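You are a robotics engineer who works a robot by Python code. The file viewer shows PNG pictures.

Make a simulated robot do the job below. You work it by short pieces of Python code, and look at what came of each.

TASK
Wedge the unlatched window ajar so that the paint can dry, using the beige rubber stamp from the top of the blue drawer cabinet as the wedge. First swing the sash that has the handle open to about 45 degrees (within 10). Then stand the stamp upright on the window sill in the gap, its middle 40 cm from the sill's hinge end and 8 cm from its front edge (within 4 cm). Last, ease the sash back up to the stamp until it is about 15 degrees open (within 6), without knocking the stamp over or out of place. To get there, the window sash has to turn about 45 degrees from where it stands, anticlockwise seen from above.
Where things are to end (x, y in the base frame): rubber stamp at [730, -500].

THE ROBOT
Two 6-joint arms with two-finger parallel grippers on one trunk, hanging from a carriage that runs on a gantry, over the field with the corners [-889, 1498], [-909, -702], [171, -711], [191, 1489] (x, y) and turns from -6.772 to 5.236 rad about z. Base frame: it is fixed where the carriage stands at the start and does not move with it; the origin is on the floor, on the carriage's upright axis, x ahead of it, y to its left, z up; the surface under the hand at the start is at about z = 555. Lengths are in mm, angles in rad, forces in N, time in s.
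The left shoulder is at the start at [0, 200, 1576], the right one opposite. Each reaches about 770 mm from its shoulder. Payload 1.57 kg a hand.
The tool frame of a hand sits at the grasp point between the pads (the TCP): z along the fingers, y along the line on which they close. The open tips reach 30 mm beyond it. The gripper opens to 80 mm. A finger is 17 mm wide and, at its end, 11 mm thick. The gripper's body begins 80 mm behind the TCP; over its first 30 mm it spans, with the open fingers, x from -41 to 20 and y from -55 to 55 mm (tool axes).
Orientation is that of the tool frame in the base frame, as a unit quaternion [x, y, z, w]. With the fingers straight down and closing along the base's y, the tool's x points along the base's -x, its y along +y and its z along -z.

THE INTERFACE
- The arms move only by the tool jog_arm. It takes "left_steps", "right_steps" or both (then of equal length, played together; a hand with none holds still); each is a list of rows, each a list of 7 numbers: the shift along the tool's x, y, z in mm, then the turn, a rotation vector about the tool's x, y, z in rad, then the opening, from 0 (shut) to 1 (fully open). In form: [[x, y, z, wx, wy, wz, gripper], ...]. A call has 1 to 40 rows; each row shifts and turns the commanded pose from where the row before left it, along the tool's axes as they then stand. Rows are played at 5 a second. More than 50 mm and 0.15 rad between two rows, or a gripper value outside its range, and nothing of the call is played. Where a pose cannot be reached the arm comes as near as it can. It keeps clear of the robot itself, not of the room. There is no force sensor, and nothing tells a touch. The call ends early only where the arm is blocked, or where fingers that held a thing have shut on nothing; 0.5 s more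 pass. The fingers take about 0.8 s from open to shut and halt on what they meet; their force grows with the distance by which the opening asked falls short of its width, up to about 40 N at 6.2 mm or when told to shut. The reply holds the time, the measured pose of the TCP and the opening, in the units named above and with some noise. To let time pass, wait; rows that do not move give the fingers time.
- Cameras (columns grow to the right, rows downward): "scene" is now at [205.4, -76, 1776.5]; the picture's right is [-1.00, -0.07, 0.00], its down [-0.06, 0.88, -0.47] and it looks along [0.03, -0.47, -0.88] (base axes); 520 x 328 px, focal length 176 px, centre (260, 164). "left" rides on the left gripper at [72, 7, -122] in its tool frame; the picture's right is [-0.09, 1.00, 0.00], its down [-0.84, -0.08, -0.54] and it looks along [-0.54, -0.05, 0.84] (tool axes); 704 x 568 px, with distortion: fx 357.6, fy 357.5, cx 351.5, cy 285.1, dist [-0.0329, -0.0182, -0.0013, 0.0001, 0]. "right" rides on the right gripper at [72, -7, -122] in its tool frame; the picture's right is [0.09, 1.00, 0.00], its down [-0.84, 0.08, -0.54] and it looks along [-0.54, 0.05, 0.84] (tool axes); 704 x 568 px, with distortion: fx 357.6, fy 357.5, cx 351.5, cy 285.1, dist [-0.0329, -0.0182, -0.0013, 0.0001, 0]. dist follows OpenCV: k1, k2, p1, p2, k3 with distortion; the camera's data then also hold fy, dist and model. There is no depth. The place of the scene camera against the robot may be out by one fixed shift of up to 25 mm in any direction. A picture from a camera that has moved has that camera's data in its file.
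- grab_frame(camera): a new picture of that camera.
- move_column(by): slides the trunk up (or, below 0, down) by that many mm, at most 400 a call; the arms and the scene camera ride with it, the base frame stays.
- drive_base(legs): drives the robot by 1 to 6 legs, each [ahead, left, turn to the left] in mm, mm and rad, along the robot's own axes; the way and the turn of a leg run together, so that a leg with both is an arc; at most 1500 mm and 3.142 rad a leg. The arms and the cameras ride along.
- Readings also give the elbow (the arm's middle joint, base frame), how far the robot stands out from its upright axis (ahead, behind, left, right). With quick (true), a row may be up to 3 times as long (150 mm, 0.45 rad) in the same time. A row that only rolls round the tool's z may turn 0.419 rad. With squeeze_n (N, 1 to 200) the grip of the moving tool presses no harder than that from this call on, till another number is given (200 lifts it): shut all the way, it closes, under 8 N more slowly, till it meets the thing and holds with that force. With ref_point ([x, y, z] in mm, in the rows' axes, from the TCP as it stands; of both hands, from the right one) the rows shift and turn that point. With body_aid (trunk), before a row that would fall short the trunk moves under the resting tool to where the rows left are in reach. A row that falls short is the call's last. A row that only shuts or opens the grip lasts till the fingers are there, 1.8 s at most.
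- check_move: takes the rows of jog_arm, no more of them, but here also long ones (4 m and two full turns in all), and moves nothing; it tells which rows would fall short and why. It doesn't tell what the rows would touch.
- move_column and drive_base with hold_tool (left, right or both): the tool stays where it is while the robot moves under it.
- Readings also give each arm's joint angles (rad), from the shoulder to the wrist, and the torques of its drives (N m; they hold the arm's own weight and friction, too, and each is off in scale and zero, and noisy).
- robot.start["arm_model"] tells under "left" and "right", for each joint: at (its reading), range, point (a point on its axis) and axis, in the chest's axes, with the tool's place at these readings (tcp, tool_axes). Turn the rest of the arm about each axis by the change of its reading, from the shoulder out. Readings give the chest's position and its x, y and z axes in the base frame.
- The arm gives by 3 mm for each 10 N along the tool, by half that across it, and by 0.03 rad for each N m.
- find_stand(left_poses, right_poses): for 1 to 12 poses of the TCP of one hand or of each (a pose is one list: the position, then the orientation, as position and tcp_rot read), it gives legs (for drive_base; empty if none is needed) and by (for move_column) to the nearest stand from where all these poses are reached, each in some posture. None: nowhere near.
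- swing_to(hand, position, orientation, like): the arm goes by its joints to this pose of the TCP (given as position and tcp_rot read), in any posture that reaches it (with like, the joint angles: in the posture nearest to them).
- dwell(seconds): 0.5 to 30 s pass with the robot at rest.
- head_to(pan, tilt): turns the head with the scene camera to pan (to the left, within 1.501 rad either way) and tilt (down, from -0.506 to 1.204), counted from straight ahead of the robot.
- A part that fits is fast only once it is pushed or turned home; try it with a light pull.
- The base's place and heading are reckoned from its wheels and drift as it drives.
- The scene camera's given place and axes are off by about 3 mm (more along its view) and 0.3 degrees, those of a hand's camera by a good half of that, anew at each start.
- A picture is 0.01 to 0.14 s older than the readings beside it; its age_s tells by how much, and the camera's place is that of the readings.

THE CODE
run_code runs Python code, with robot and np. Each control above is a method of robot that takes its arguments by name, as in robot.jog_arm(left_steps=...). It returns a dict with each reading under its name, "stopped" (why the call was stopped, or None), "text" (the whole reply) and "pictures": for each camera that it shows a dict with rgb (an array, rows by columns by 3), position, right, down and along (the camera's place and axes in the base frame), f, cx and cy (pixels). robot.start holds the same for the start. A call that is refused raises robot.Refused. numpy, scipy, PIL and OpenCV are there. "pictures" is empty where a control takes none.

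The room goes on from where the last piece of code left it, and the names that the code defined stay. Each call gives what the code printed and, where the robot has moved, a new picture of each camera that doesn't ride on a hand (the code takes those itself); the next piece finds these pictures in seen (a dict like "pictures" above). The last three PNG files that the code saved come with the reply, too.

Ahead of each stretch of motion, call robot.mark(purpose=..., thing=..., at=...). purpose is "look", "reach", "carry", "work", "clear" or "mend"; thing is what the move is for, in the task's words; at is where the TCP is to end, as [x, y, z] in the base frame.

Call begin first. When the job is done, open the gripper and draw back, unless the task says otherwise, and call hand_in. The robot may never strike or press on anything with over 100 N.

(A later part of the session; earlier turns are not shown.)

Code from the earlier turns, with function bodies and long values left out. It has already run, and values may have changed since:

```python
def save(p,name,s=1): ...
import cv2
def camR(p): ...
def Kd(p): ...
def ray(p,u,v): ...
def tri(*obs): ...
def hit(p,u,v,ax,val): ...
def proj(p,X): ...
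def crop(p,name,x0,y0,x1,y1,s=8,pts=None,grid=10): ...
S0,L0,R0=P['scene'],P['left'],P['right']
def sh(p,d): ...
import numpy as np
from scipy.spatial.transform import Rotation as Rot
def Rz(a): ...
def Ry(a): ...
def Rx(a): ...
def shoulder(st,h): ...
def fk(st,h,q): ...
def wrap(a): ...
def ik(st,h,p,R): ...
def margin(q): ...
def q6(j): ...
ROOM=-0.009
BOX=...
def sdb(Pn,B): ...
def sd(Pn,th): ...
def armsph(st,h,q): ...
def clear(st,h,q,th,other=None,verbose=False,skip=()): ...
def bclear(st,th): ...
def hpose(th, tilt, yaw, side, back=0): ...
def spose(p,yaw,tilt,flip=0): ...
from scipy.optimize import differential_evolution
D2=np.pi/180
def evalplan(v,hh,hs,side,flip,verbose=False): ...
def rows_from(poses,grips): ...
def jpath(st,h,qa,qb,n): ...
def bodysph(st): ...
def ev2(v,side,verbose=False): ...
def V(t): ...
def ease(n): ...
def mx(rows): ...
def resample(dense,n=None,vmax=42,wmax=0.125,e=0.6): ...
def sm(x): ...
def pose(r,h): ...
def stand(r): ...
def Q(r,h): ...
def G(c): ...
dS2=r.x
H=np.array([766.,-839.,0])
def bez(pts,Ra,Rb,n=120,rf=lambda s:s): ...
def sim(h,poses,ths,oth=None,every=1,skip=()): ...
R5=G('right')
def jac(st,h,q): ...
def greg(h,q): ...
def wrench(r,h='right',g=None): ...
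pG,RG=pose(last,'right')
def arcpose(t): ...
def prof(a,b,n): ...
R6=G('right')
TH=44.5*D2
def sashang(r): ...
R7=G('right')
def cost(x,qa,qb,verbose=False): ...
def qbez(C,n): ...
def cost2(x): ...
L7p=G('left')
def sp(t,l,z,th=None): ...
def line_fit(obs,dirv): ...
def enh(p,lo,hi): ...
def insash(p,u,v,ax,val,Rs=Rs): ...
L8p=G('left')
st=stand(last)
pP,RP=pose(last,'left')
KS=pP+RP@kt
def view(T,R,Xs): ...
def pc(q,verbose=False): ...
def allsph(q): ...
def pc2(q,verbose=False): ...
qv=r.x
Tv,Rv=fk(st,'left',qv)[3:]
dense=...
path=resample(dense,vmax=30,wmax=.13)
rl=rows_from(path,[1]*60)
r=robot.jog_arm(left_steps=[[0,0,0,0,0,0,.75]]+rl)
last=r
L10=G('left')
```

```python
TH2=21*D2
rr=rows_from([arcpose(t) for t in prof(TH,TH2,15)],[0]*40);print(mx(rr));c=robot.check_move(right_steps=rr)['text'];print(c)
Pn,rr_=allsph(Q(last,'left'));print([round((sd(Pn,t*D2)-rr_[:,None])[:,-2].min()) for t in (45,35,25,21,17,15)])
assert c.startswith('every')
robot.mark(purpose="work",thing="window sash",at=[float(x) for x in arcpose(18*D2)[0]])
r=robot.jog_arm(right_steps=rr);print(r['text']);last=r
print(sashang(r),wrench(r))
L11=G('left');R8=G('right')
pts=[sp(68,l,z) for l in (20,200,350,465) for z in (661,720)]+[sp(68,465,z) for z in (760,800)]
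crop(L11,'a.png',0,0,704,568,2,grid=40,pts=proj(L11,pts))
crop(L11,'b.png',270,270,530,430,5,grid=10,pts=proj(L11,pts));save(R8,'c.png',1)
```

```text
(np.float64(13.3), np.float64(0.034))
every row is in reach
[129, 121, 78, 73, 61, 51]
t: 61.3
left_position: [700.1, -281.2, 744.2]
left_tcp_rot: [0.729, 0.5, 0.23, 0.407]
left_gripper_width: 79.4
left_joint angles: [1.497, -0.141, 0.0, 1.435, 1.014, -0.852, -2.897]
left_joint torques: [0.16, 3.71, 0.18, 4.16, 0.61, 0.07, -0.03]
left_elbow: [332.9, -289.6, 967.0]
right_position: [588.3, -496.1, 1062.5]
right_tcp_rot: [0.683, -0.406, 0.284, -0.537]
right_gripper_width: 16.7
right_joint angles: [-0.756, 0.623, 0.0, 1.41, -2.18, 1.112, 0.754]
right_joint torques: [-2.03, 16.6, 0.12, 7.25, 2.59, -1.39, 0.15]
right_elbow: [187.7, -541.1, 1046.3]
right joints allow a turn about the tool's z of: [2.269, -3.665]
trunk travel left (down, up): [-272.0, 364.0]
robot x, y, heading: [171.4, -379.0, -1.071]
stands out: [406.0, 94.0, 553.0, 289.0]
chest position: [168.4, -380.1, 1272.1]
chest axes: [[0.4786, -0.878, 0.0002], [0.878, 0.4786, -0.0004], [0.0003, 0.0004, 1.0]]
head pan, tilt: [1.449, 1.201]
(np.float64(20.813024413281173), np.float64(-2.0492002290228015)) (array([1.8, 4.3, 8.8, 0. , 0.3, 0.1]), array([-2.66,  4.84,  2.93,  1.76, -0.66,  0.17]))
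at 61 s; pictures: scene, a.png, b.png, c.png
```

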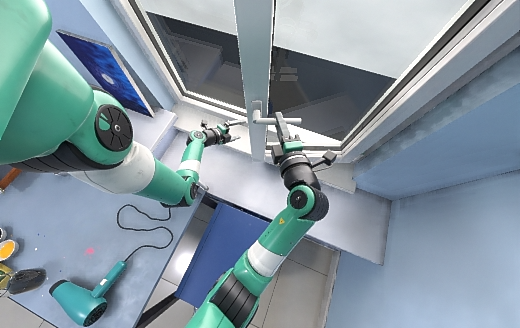

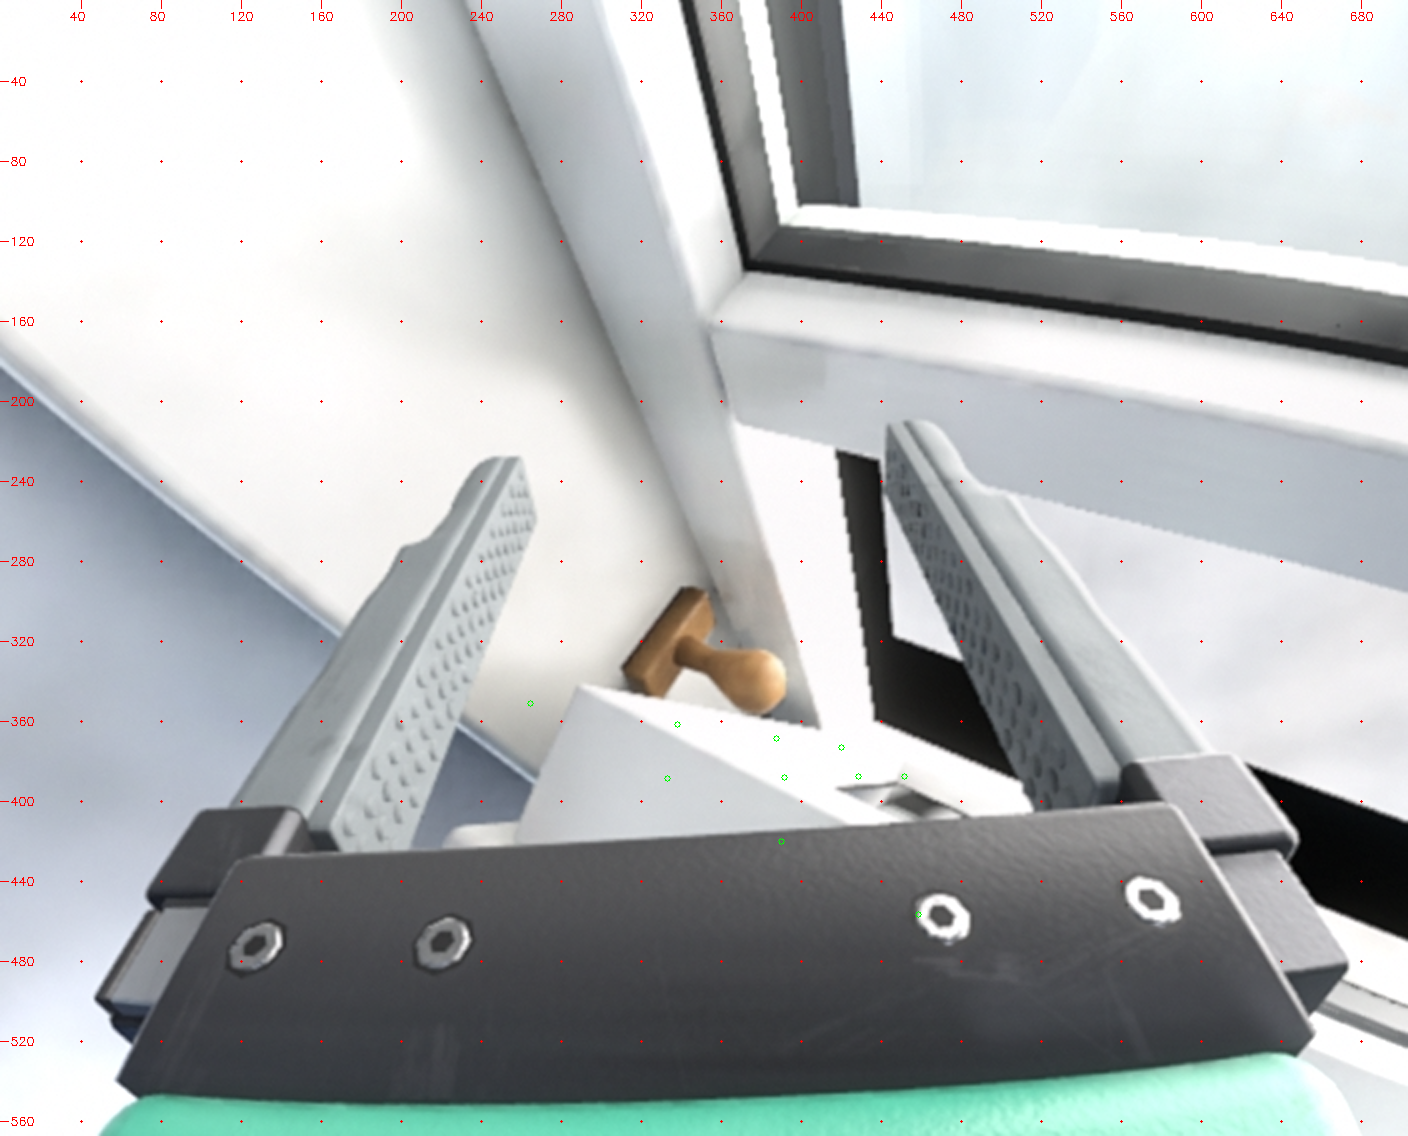

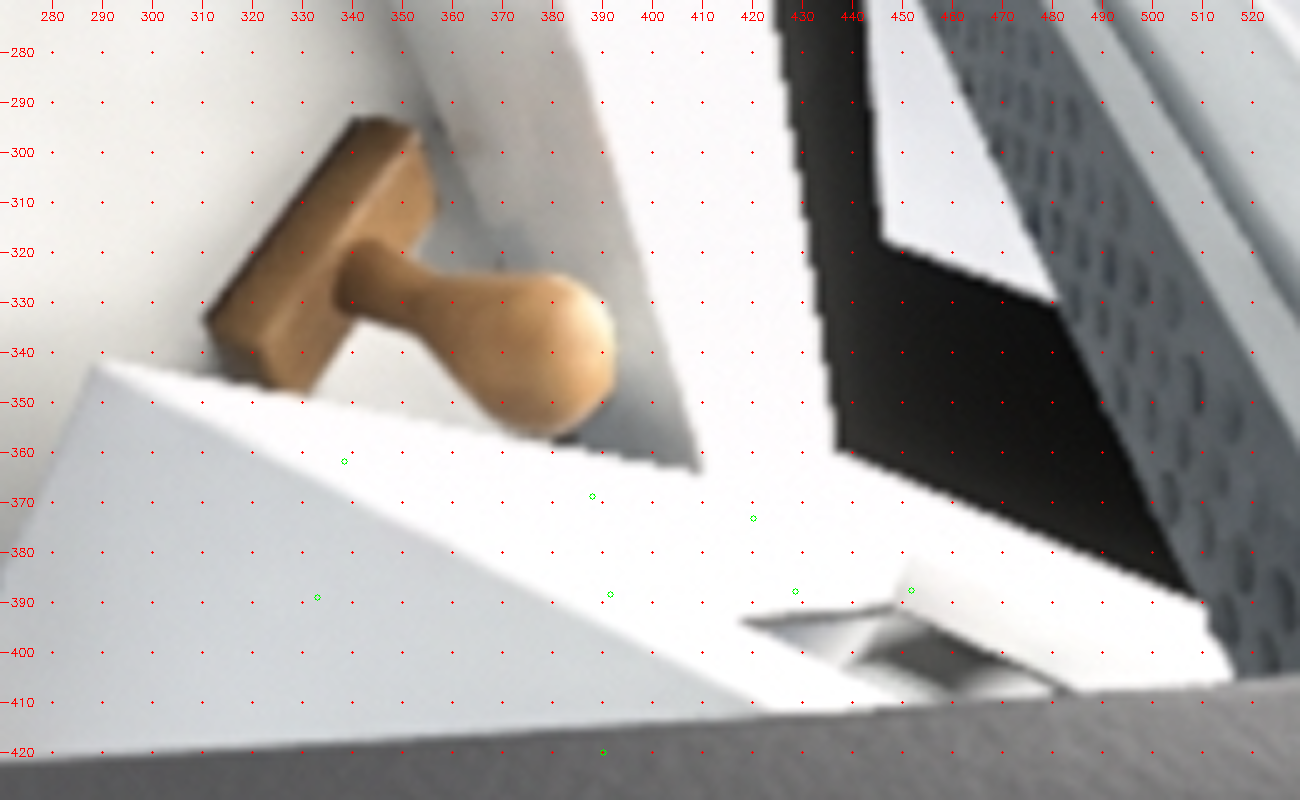

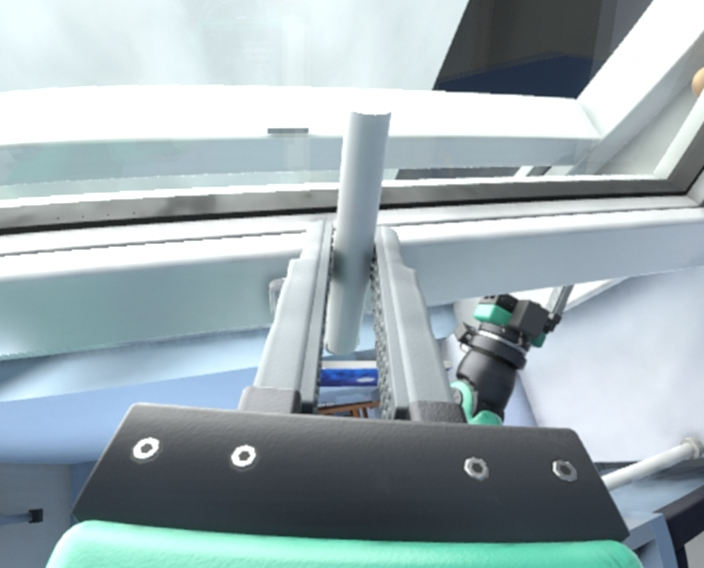

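```python
def edge(p,a,b,w=4,n=30):
    g=cv2.GaussianBlur(p['rgb'].astype(np.float32).mean(2),(0,0),.8);a=np.array(a,float);b=np.array(b,float);d=(b-a)/np.linalg.norm(b-a);nn=np.array([-d[1],d[0]]);out=[]
    from scipy.ndimage import map_coordinates
    s=np.linspace(-w,w,81)
    for f in np.linspace(0,1,n):
        c=a+(b-a)*f;P_=c+s[:,None]*nn;v=map_coordinates(g,[P_[:,1],P_[:,0]],order=3,mode='nearest');i=np.abs(np.gradient(v)).argmax();out.append(P_[i])
    return np.array(out)
def hdir(p,uv,z):
    X=np.array([hit(p,u,v,2,z) for u,v in uv]);k=np.polyfit(X[:,1],X[:,0],1);return round(-np.arctan(k[0])/D2,2),round(np.polyval(k,-493),1),np.abs(np.polyval(k,X[:,1])-X[:,0]).max().round(1)
eb=edge(L11,(294,343),(405,363.5));print('sash bottom',hdir(L11,eb,666))
print('sill front',hdir(L11,np.vstack([edge(L11,(10,193),(160,315),3),edge(L11,(232,371),(262,393),3)]),600))
print('frame top',hdir(L11,np.vstack([edge(L11,(370,222),(408,356))]),664))
print('45 sash',hdir(L7p,edge(L7p,(5,133.5),(230,290)),666),hdir(L8p,edge(L8p,(5,247),(215,324)),666),'frame',hdir(L7p,edge(L7p,(420,203),(660,85)),664),'sill',hdir(L7p,edge(L7p,(168,10),(100,190),3),595))
th=sashang(last)[0]*D2;Rs2=Rz(th+ROOM)
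Kc=hit(L11,376.5,340.3,1,-493);print('knob',Kc,Rs2.T@(Kc-H))
for z in (660,666,672): print(z,[insash(L11,u,v,2,z,Rs2).round(1) for u,v in [(289,342),eb[15],eb[-1]]])
print('closed sash dir R0',hdir(R0,np.vstack([edge(R0,(104,357),(119,358),2),edge(R0,(215,366),(322,375),3)]),661),'sill',hdir(R0,np.vstack([edge(R0,(75,277),(175,286),3),edge(R0,(250,292.5),(445,309),3)]),595))
```

```text
sash bottom (np.float64(20.73), np.float64(723.5), np.float64(3.7))
sill front (np.float64(-0.72), np.float64(649.9), np.float64(0.3))
frame top (np.float64(-0.42), np.float64(804.0), np.float64(0.9))
45 sash (np.float64(43.8), np.float64(536.3), np.float64(0.3)) (np.float64(44.35), np.float64(517.4), np.float64(0.7)) frame (np.float64(-0.26), np.float64(804.3), np.float64(0.8)) sill (np.float64(-0.55), np.float64(650.6), np.float64(0.1))
knob [ 746.048 -493.     681.881] [101.311 331.436 681.881]
660 [array([ 77.5, 440.5, 660. ]), array([ 78.5, 326.9, 660. ]), array([ 80.2, 130.6, 660. ])]
666 [array([ 78.8, 449.4, 666. ]), array([ 79.8, 340.2, 666. ]), array([ 81.4, 151.6, 666. ])]
672 [array([ 80.2, 458.2, 672. ]), array([ 81.1, 353.5, 672. ]), array([ 82.7, 172.6, 672. ])]
closed sash dir R0 (np.float64(-0.6), np.float64(774.5), np.float64(1.1)) sill (np.float64(-0.55), np.float64(650.9), np.float64(5.3))
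at 61 s; pictures: none, as the robot has not moved
```

```python
L11a=dict(L11);L11a['rgb']=np.mean([G('left')['rgb'].astype(float) for _ in range(3)],0)
eb=np.vstack([edge(L11a,(296,343.3),(330,349.5),3,15),edge(L11a,(386,359.5),(406,363.4),2,12)]);print('sash bottom',hdir(L11a,eb,670))
print('junction',hdir(L11a,edge(L11a,(240,12),(350,270),4),616),'gasket',hdir(L11a,edge(L11a,(340,5),(371,125),4),670))
p,R=pose(last,'right');print('tool turn',Rot.from_matrix(R@RG.T).as_rotvec()/D2,Rot.from_matrix(camR(R8)@camR(R5).T).as_rotvec()/D2,Rot.from_matrix(camR(R7)@camR(R5).T).as_rotvec()/D2,Rot.from_matrix(camR(R6)@camR(R5).T).as_rotvec()/D2)
# sash features in the right camera, grip vs now (slip)
for nm,pp in (('R5',R5),('R6',R6),('R7',R7),('R8',R8)):
    print(nm,edge(pp,(420,205.5),(640,195.5),4)[:,1].mean().round(2),edge(pp,(20,231),(300,214),4)[:,1].mean().round(2),edge(pp,(470,308),(620,281),4)[:,1].mean().round(2))
S10=sh(G('scene'),dS2)
crop(S10,'a.png',225,85,375,185,8,pts=proj(S10,[KS+[0,0,10]]+[H+Rz(a*D2)@(np.array([769,-377.8,1092.7])-H) for a in (20.8,)]))
crop(R8,'b.png',540,0,704,240,5)
```

```text
sash bottom (np.float64(20.64), np.float64(724.6), np.float64(0.5))
junction (np.float64(-0.44), np.float64(803.7), np.float64(0.6)) gasket (np.float64(-0.53), np.float64(828.7), np.float64(0.2))
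tool turn [-0.279  0.348 20.458] [-0.304  0.186 20.585] [-0.342  0.161 43.904] [-0.317  0.065 17.692]
R5 201.75 224.04 296.41
R6 202.39 223.37 291.94
R7 201.55 223.47 293.84
R8 201.67 223.17 294.37
at 61 s; pictures: a.png, b.png
```

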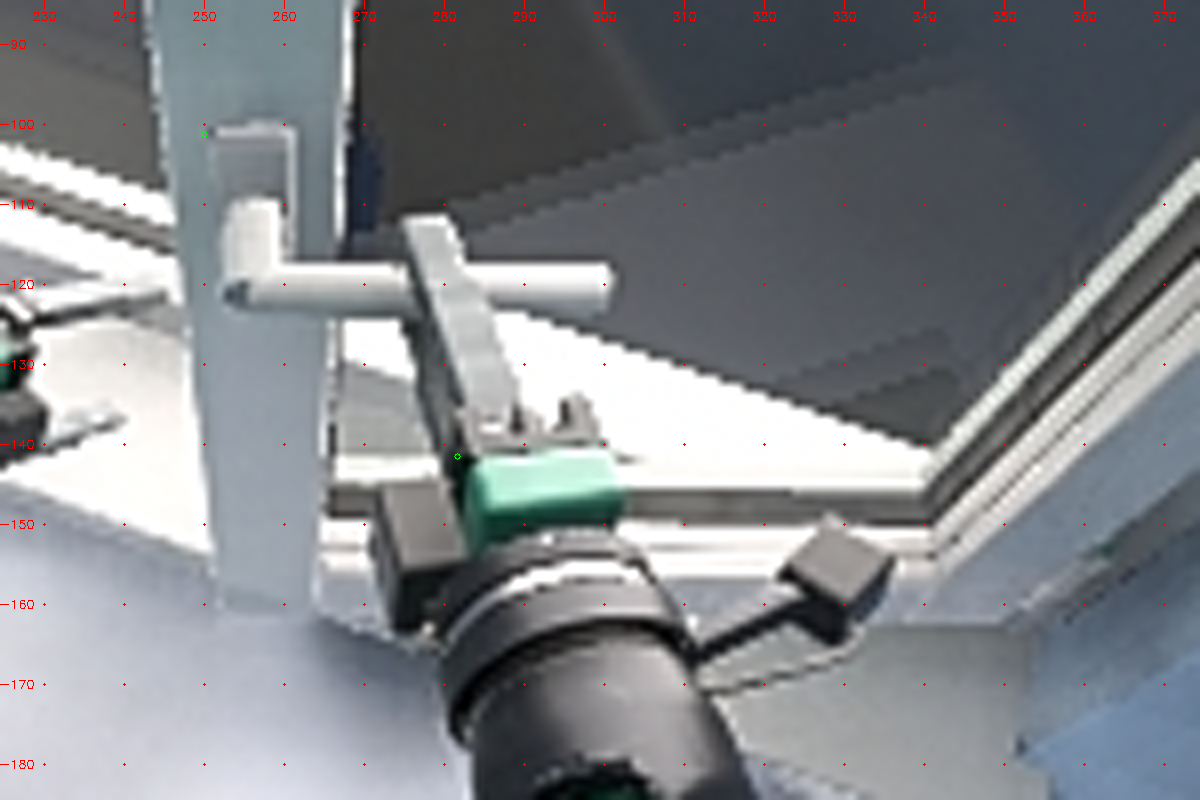

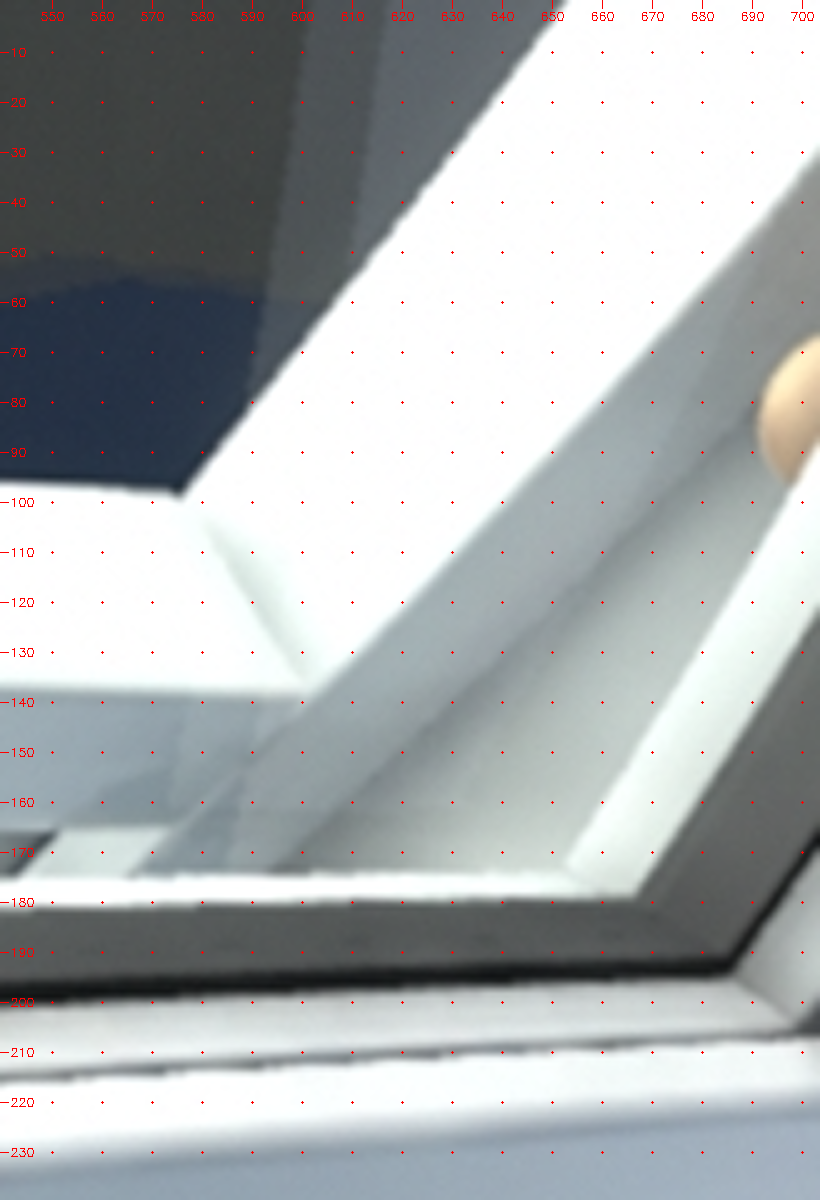

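```python
TH3=TH2-1.2*D2
rr=rows_from([arcpose(t) for t in prof(TH2,TH3,5)],[0]*40)
robot.mark(purpose="work",thing="window sash",at=[float(x) for x in arcpose(TH3)[0]])
r=robot.jog_arm(right_steps=rr);last=r
print(r['right_position'],sashang(r),wrench(r))
def avg(c,n=3):
    ps=[G(c) for _ in range(n)];q=dict(ps[-1]);q['rgb']=np.mean([a['rgb'].astype(float) for a in ps],0);return q
def stampinfo(p):
    a=p['rgb'].astype(float);m=np.clip(((a[...,0]-a[...,2])-15)/25,0,1);yy,xx=np.mgrid[:568,:704]
    out=[]
    for box in [(362,400,312,362),(325,362,285,312)]:
        w=m*((xx>=box[0])&(xx<box[1])&(yy>=box[2])&(yy<box[3]));out.append(np.array([(w*xx).sum()/w.sum(),(w*yy).sum()/w.sum(),w.sum()]).round(2))
    return out,'knob edge',edge(p,(368,324.5),(382,324.5),6)[:,1].mean().round(2),'base end',edge(p,(342,293),(350,294),5)[:,1].mean().round(2),'base side',edge(p,(314,329),(337,297),4).mean(0).round(2),'ref',edge(p,(448,318.5),(478,329),4)[:,1].mean().round(2),edge(p,(426,290),(436,355),4)[:,0].mean().round(2)
L12=avg('left')
for a in (L10,L11a,L12): print(stampinfo(a))
crop(L12,'b.png',270,270,450,400,7,grid=10);crop(L11a,'a.png',270,270,450,400,7,grid=10)
```

```text
[593.4, -493.0, 1061.3] (np.float64(19.930655545681994), np.float64(-1.5975592006846568)) (array([ 1.5,  4.3,  7.4, -0.2,  0.3,  0.1]), array([-2.67,  4.11,  2.54,  1.33, -0.4 , -0.03]))
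([array([375.6 , 339.64, 851.  ]), array([343.4 , 304.31, 347.72])], 'knob edge', np.float64(325.48), 'base end', np.float64(293.4), 'base side', array([323.98, 311.9 ]), 'ref', np.float64(323.34), np.float64(430.51))
([array([376.35, 339.37, 873.72]), array([345.  , 304.4 , 347.71])], 'knob edge', np.float64(325.31), 'base end', np.float64(293.2), 'base side', array([325.16, 312.76]), 'ref', np.float64(323.75), np.float64(431.68))
([array([377.51, 335.73, 877.47]), array([345.72, 303.39, 424.  ])], 'knob edge', np.float64(325.16), 'base end', np.float64(290.41), 'base side', array([324.68, 312.41]), 'ref', np.float64(323.65), np.float64(431.77))
at 63 s; pictures: scene, b.png, a.png
```

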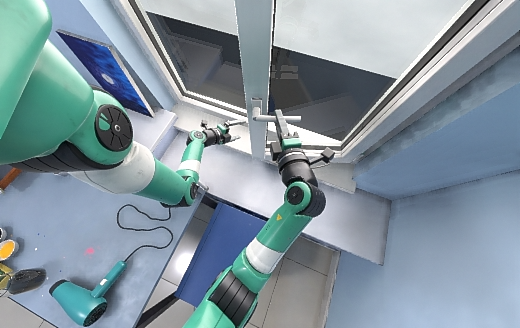

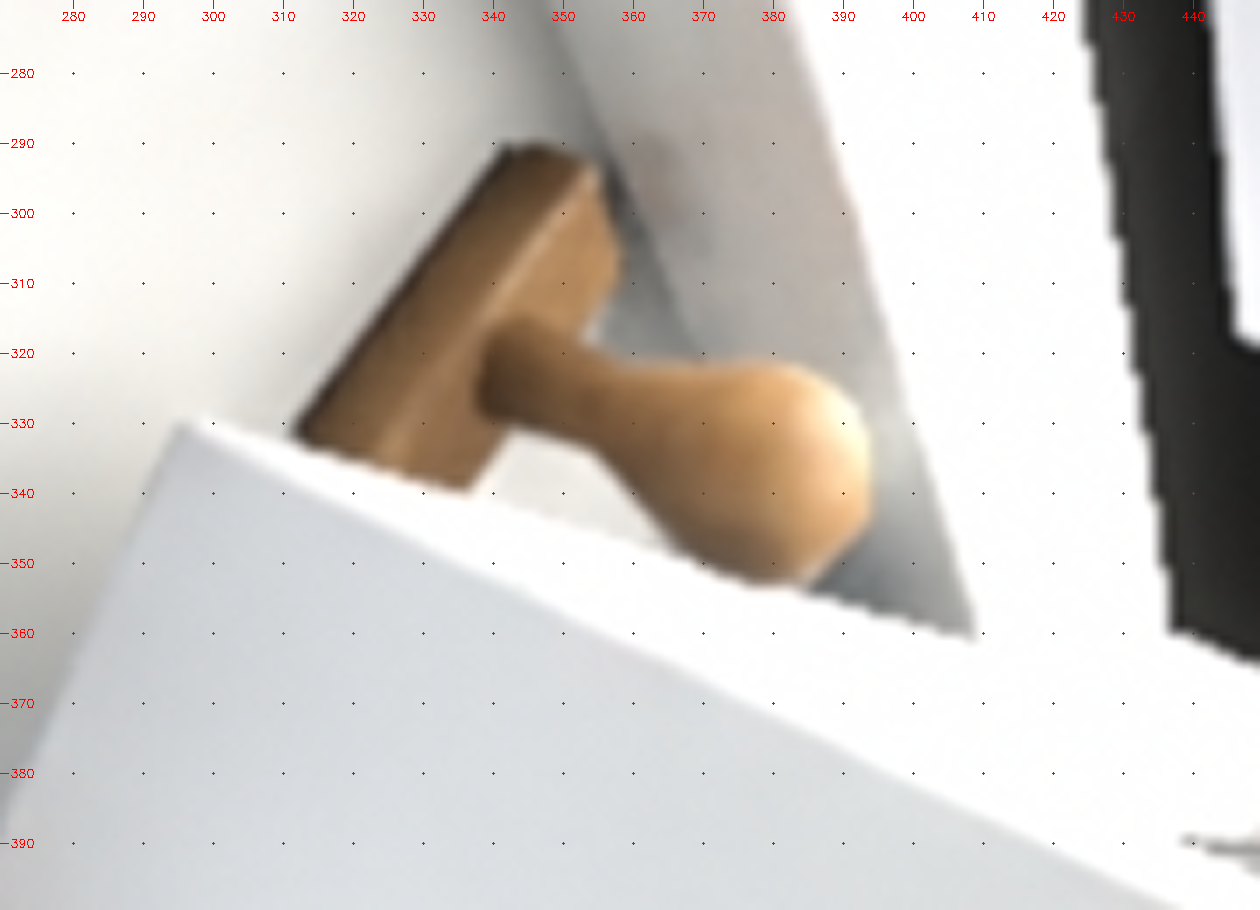

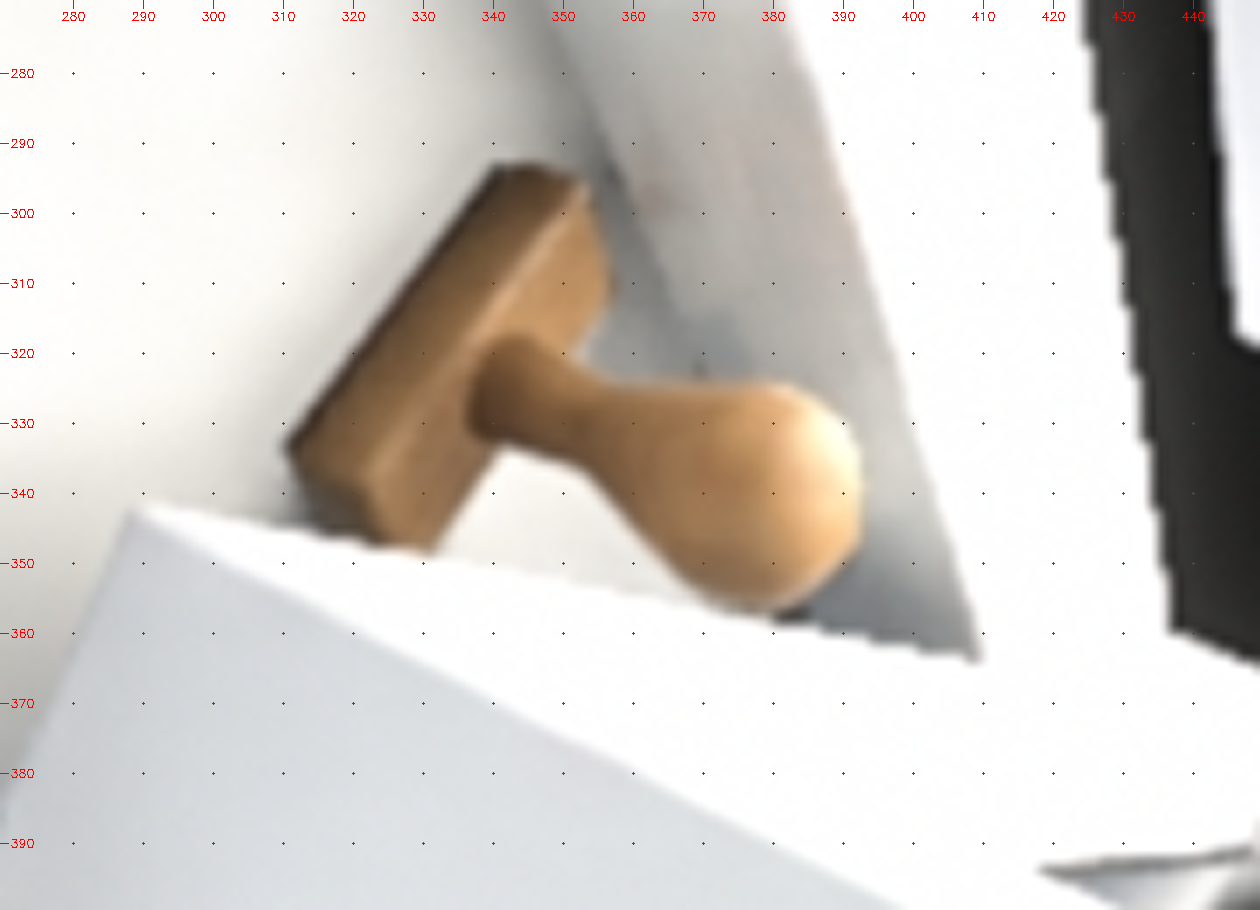

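```python
eb=np.vstack([edge(L12,(314,333.8),(335,339.7),3,15),edge(L12,(387,354.5),(406,360),2,12)]);print('sash bottom',hdir(L12,eb,670),hit(L12,378,337,1,-492))
TH4=TH3-0.9*D2
rr=rows_from([arcpose(t) for t in prof(TH3,TH4,4)],[0]*40)
robot.mark(purpose="work",thing="window sash",at=[float(x) for x in arcpose(TH4)[0]])
r=robot.jog_arm(right_steps=rr);last=r
print(r['right_position'],sashang(r),wrench(r))
L13=avg('left');print(stampinfo(L13))
crop(L13,'b.png',270,270,450,400,7,grid=10)
```

```text
sash bottom (np.float64(19.52), np.float64(732.6), np.float64(0.3)) [ 749.542 -492.     682.066]
[600.0, -488.8, 1063.3] (np.float64(18.78026564836875), np.float64(-0.7072608549821666)) (array([ 2.6,  2.5,  5. , -0. ,  0.1,  0.3]), array([-1.82,  3.24,  1.77,  1.04, -0.41, -0.1 ]))
([array([379.14, 330.29, 919.67]), array([347.56, 301.25, 559.65])], 'knob edge', np.float64(320.48), 'base end', np.float64(294.7), 'base side', array([324.02, 311.94]), 'ref', np.float64(323.69), np.float64(431.74))
at 64 s; pictures: scene, b.png
```

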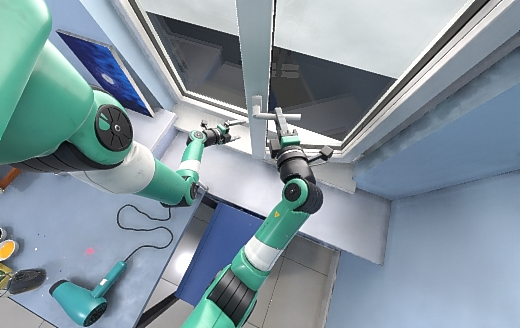

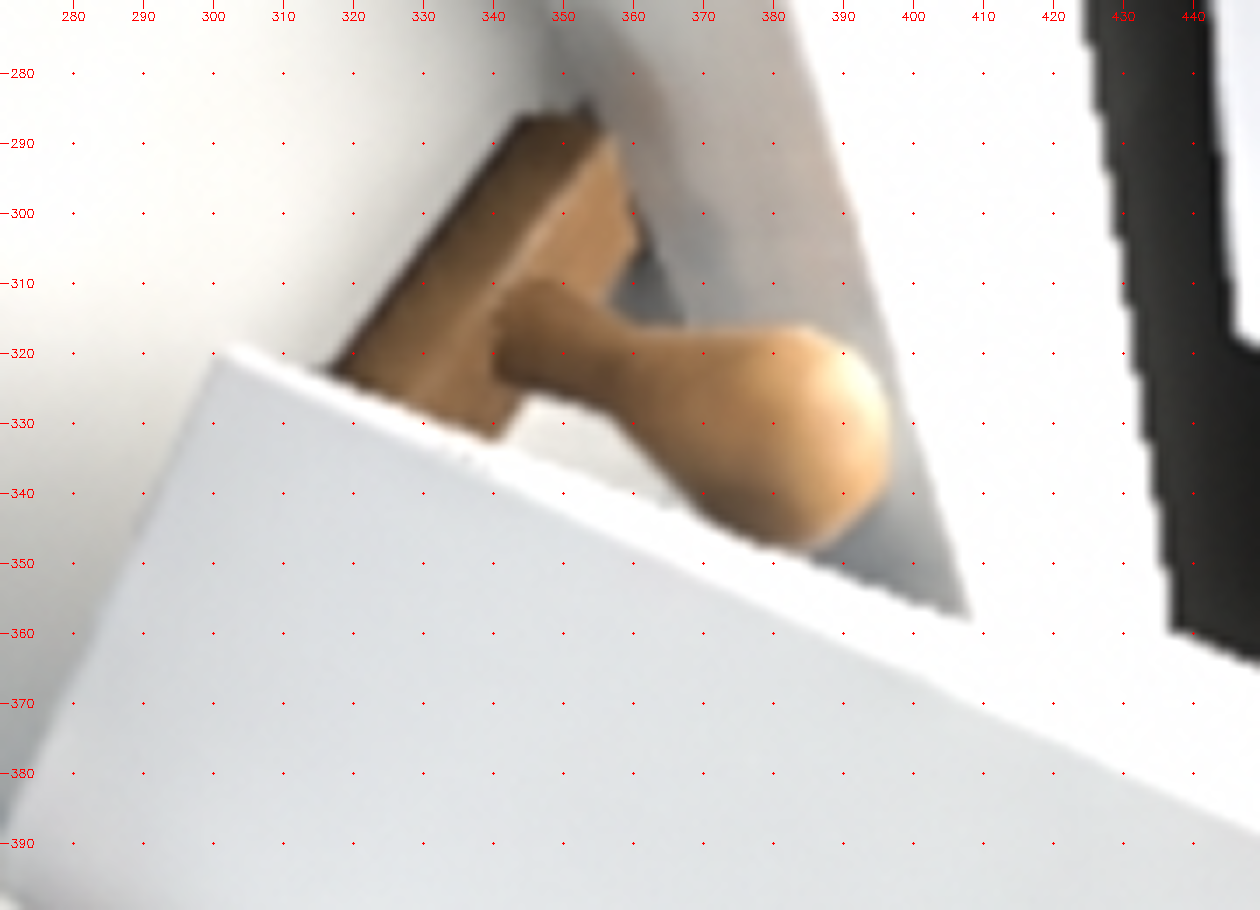

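```python
p0,R0_=pose(last,'right');T=p0-110*R0_[:,2]
path=resample(bez([p0,T],R0_,R0_),vmax=30);sim('right',path,18.8*D2)
rr=[[0,0,0,0,0,0,.7]]+rows_from(path,[1]*40);c=robot.check_move(right_steps=rr)['text'];print(c);assert c.startswith('every')
robot.mark(purpose="clear",thing="window handle",at=[float(x) for x in T])
r=robot.jog_arm(right_steps=rr);last=r;print(r['text'])
L14=avg('left');print(stampinfo(L14))
crop(L14,'a.png',270,270,450,400,7,grid=10)
R9=G('right');save(R9,'b.png',1.3);S11=sh(G('scene'),dS2);save(S11,'c.png',3)
```

```text
0 [ 600. -489. 1063.] [-0.79  0.64  1.38 -2.22  1.05  0.78] 0.64 (67, 11, 'handle', 163, 180)
1 [ 594. -492. 1065.] [-0.78  0.63  1.41 -2.22  1.07  0.79] 0.64 (74, 11, 'handle', 164, 183)
2 [ 582. -499. 1069.] [-0.76  0.6   1.48 -2.22  1.11  0.81] 0.64 (88, 11, 'handle', 166, 189)
3 [ 564. -509. 1074.] [-0.72  0.57  1.57 -2.21  1.17  0.84] 0.65 (108, 11, 'handle', 168, 198)
4 [ 543. -521. 1081.] [-0.67  0.53  1.67 -2.2   1.24  0.87] 0.66 (133, 11, 'handle', 171, 203)
5 [ 525. -531. 1086.] [-0.63  0.5   1.74 -2.18  1.3   0.89] 0.68 (154, 11, 'handle', 173, 210)
6 [ 514. -538. 1090.] [-0.6   0.49  1.79 -2.16  1.33  0.91] 0.67 (167, 11, 'handle', 174, 212)
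7 [ 508. -541. 1092.] [-0.58  0.48  1.81 -2.15  1.35  0.91] 0.65 (174, 11, 'handle', 174, 213)
every row is in reach
t: 66.7
left_position: [700.6, -281.1, 745.1]
left_tcp_rot: [0.729, 0.5, 0.23, 0.407]
left_gripper_width: 79.4
left_joint angles: [1.497, -0.141, 0.0, 1.435, 1.014, -0.852, -2.897]
left_joint torques: [-0.05, 3.24, 0.06, 4.12, 0.61, 0.13, -0.03]
left_elbow: [332.9, -289.6, 967.0]
right_position: [509.3, -544.0, 1091.8]
right_tcp_rot: [0.674, -0.417, 0.292, -0.535]
right_gripper_width: 79.7
right_joint angles: [-0.581, 0.482, 0.0, 1.806, -2.149, 1.349, 0.913]
right_joint torques: [0.78, 10.66, 0.11, 3.88, 0.67, -0.87, -0.03]
right_elbow: [143.3, -554.5, 1018.4]
right joints allow a turn about the tool's z of: [2.094, -3.84]
trunk travel left (down, up): [-272.0, 364.0]
robot x, y, heading: [171.4, -379.0, -1.071]
stands out: [404.0, 94.0, 554.0, 287.0]
chest position: [168.6, -379.7, 1272.2]
chest axes: [[0.4786, -0.878, 0.0], [0.878, 0.4786, 0.0], [0.0, 0.0, 1.0]]
head pan, tilt: [1.449, 1.201]
([array([379.23, 330.26, 898.19]), array([347.54, 301.9 , 512.09])], 'knob edge', np.float64(320.54), 'base end', np.float64(293.97), 'base side', array([324.08, 311.98]), 'ref', np.float64(323.74), np.float64(431.53))
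at 67 s; pictures: scene, a.png, b.png, c.png
```

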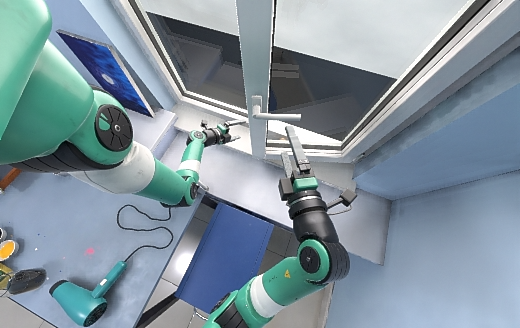

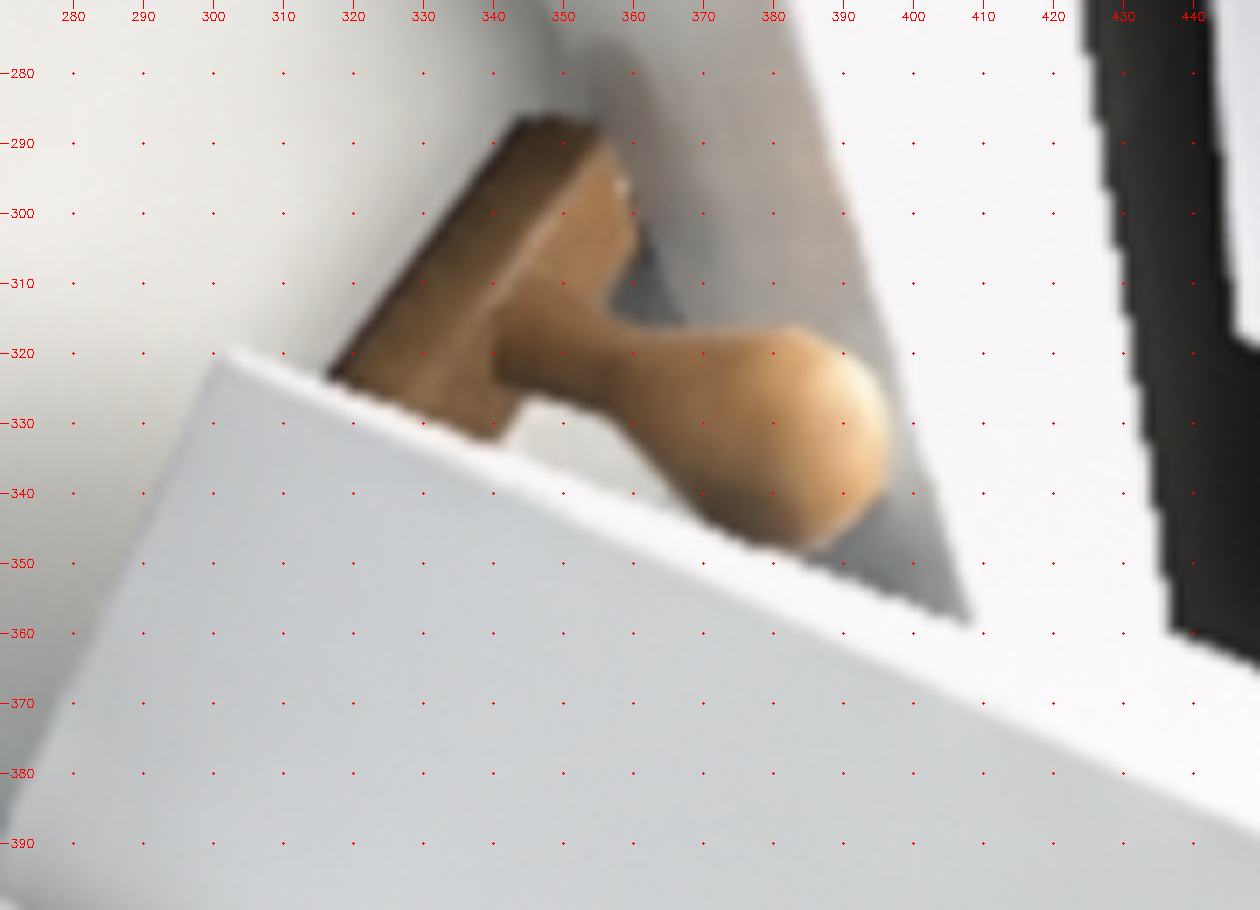

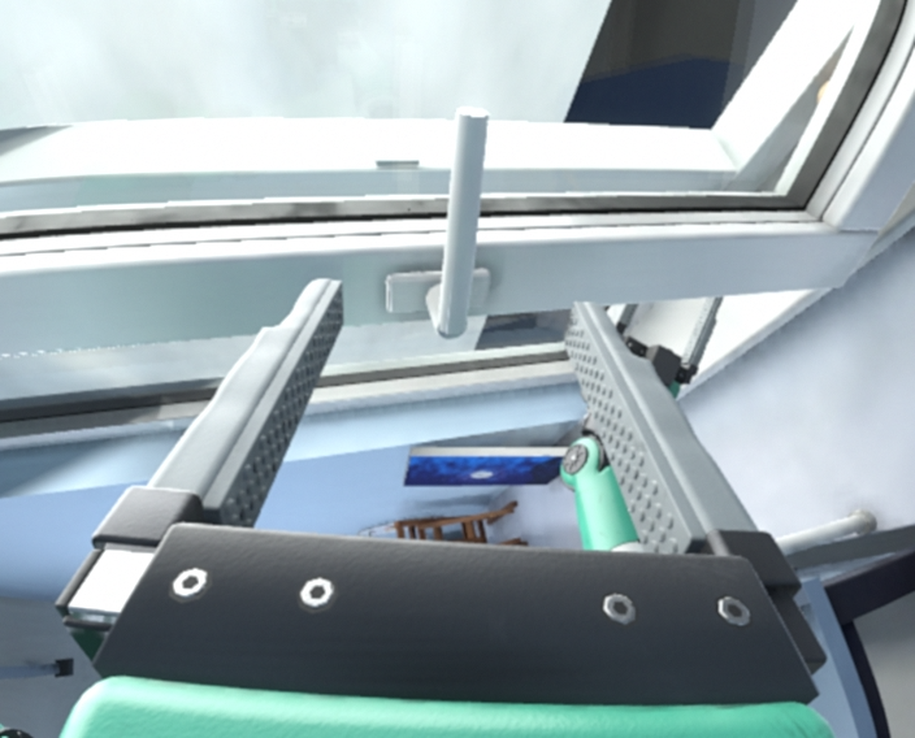

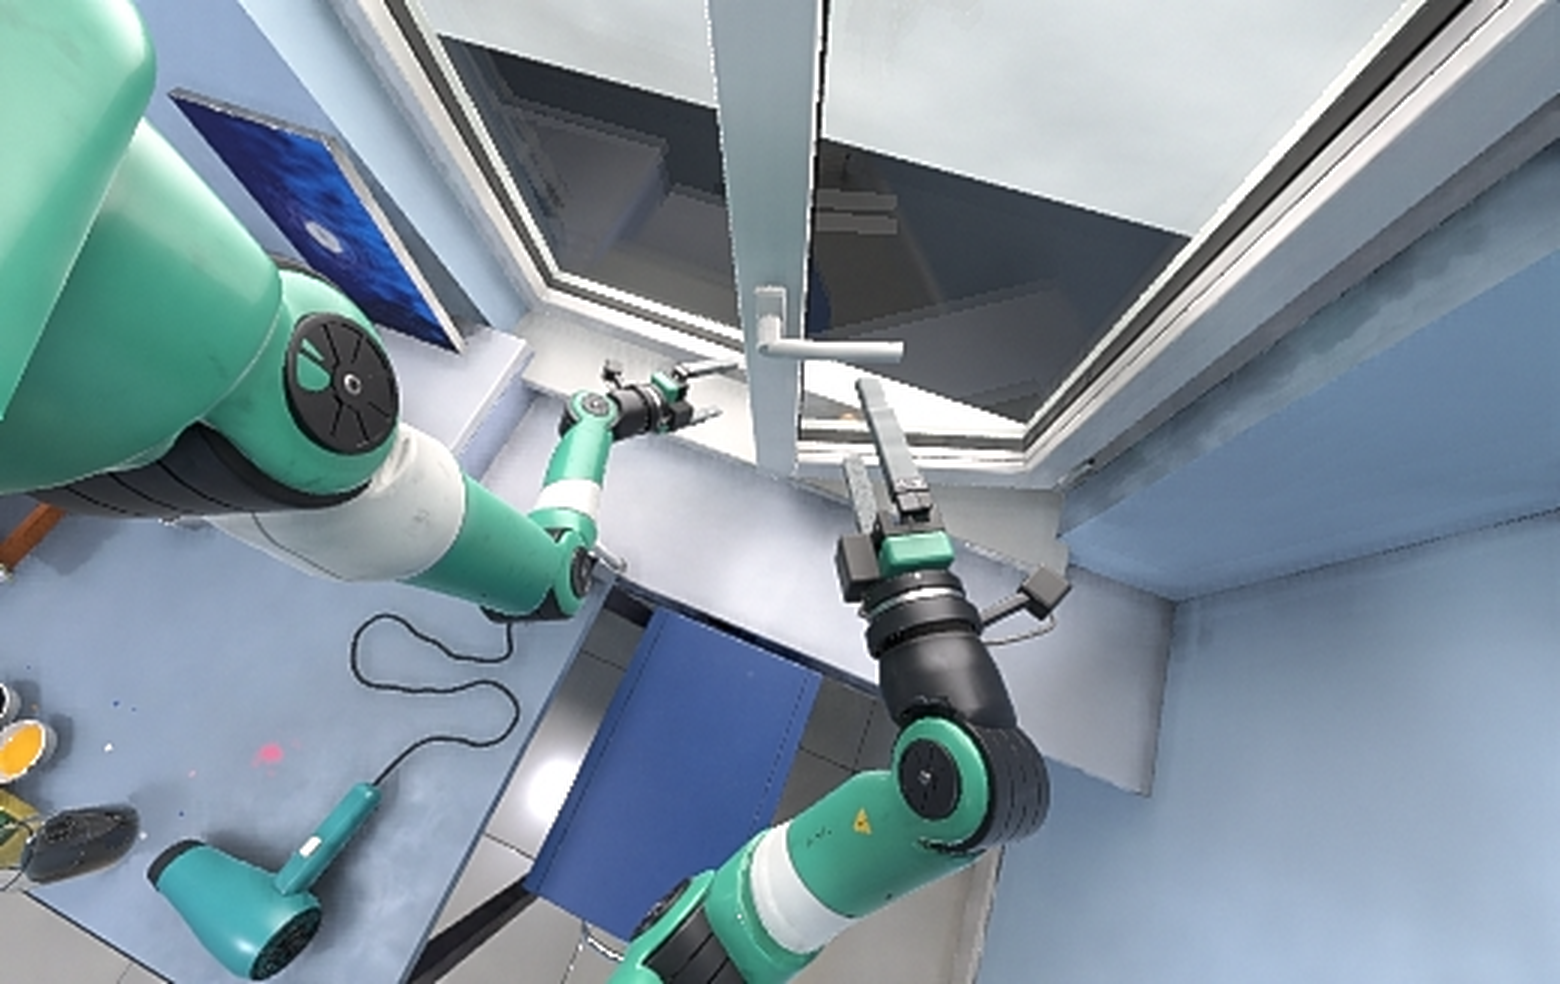

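```python
eb=np.vstack([edge(L14,(319,324.5),(338,332.5),2,15),edge(L14,(388,350.3),(405,357.5),2,12)]);print('sash',hdir(L14,eb,670),'frame',hdir(L14,edge(L14,(240,12),(345,260),4),616))
K=hit(L14,381,331.7,2,682);sf=hdir(L14,np.vstack([edge(L14,(10,193),(160,315),3)]),595);print(K,sf,'from front',K[0]-sf[1],'from hinge end',K[1]+904,'off',np.hypot(K[0]-730,K[1]+500))
```

```text
sash (np.float64(18.46), np.float64(739.3), np.float64(0.3)) frame (np.float64(-0.56), np.float64(803.5), np.float64(0.2))
[ 756.401 -491.714  682.   ] (np.float64(-0.5), np.float64(651.2), np.float64(0.1)) from front 105.20093415607846 from hinge end 412.28614217652273 off 27.670733211881856
at 67 s; pictures: none, as the robot has not moved
```

Request:
hand_in()

```text
Handed in.
```

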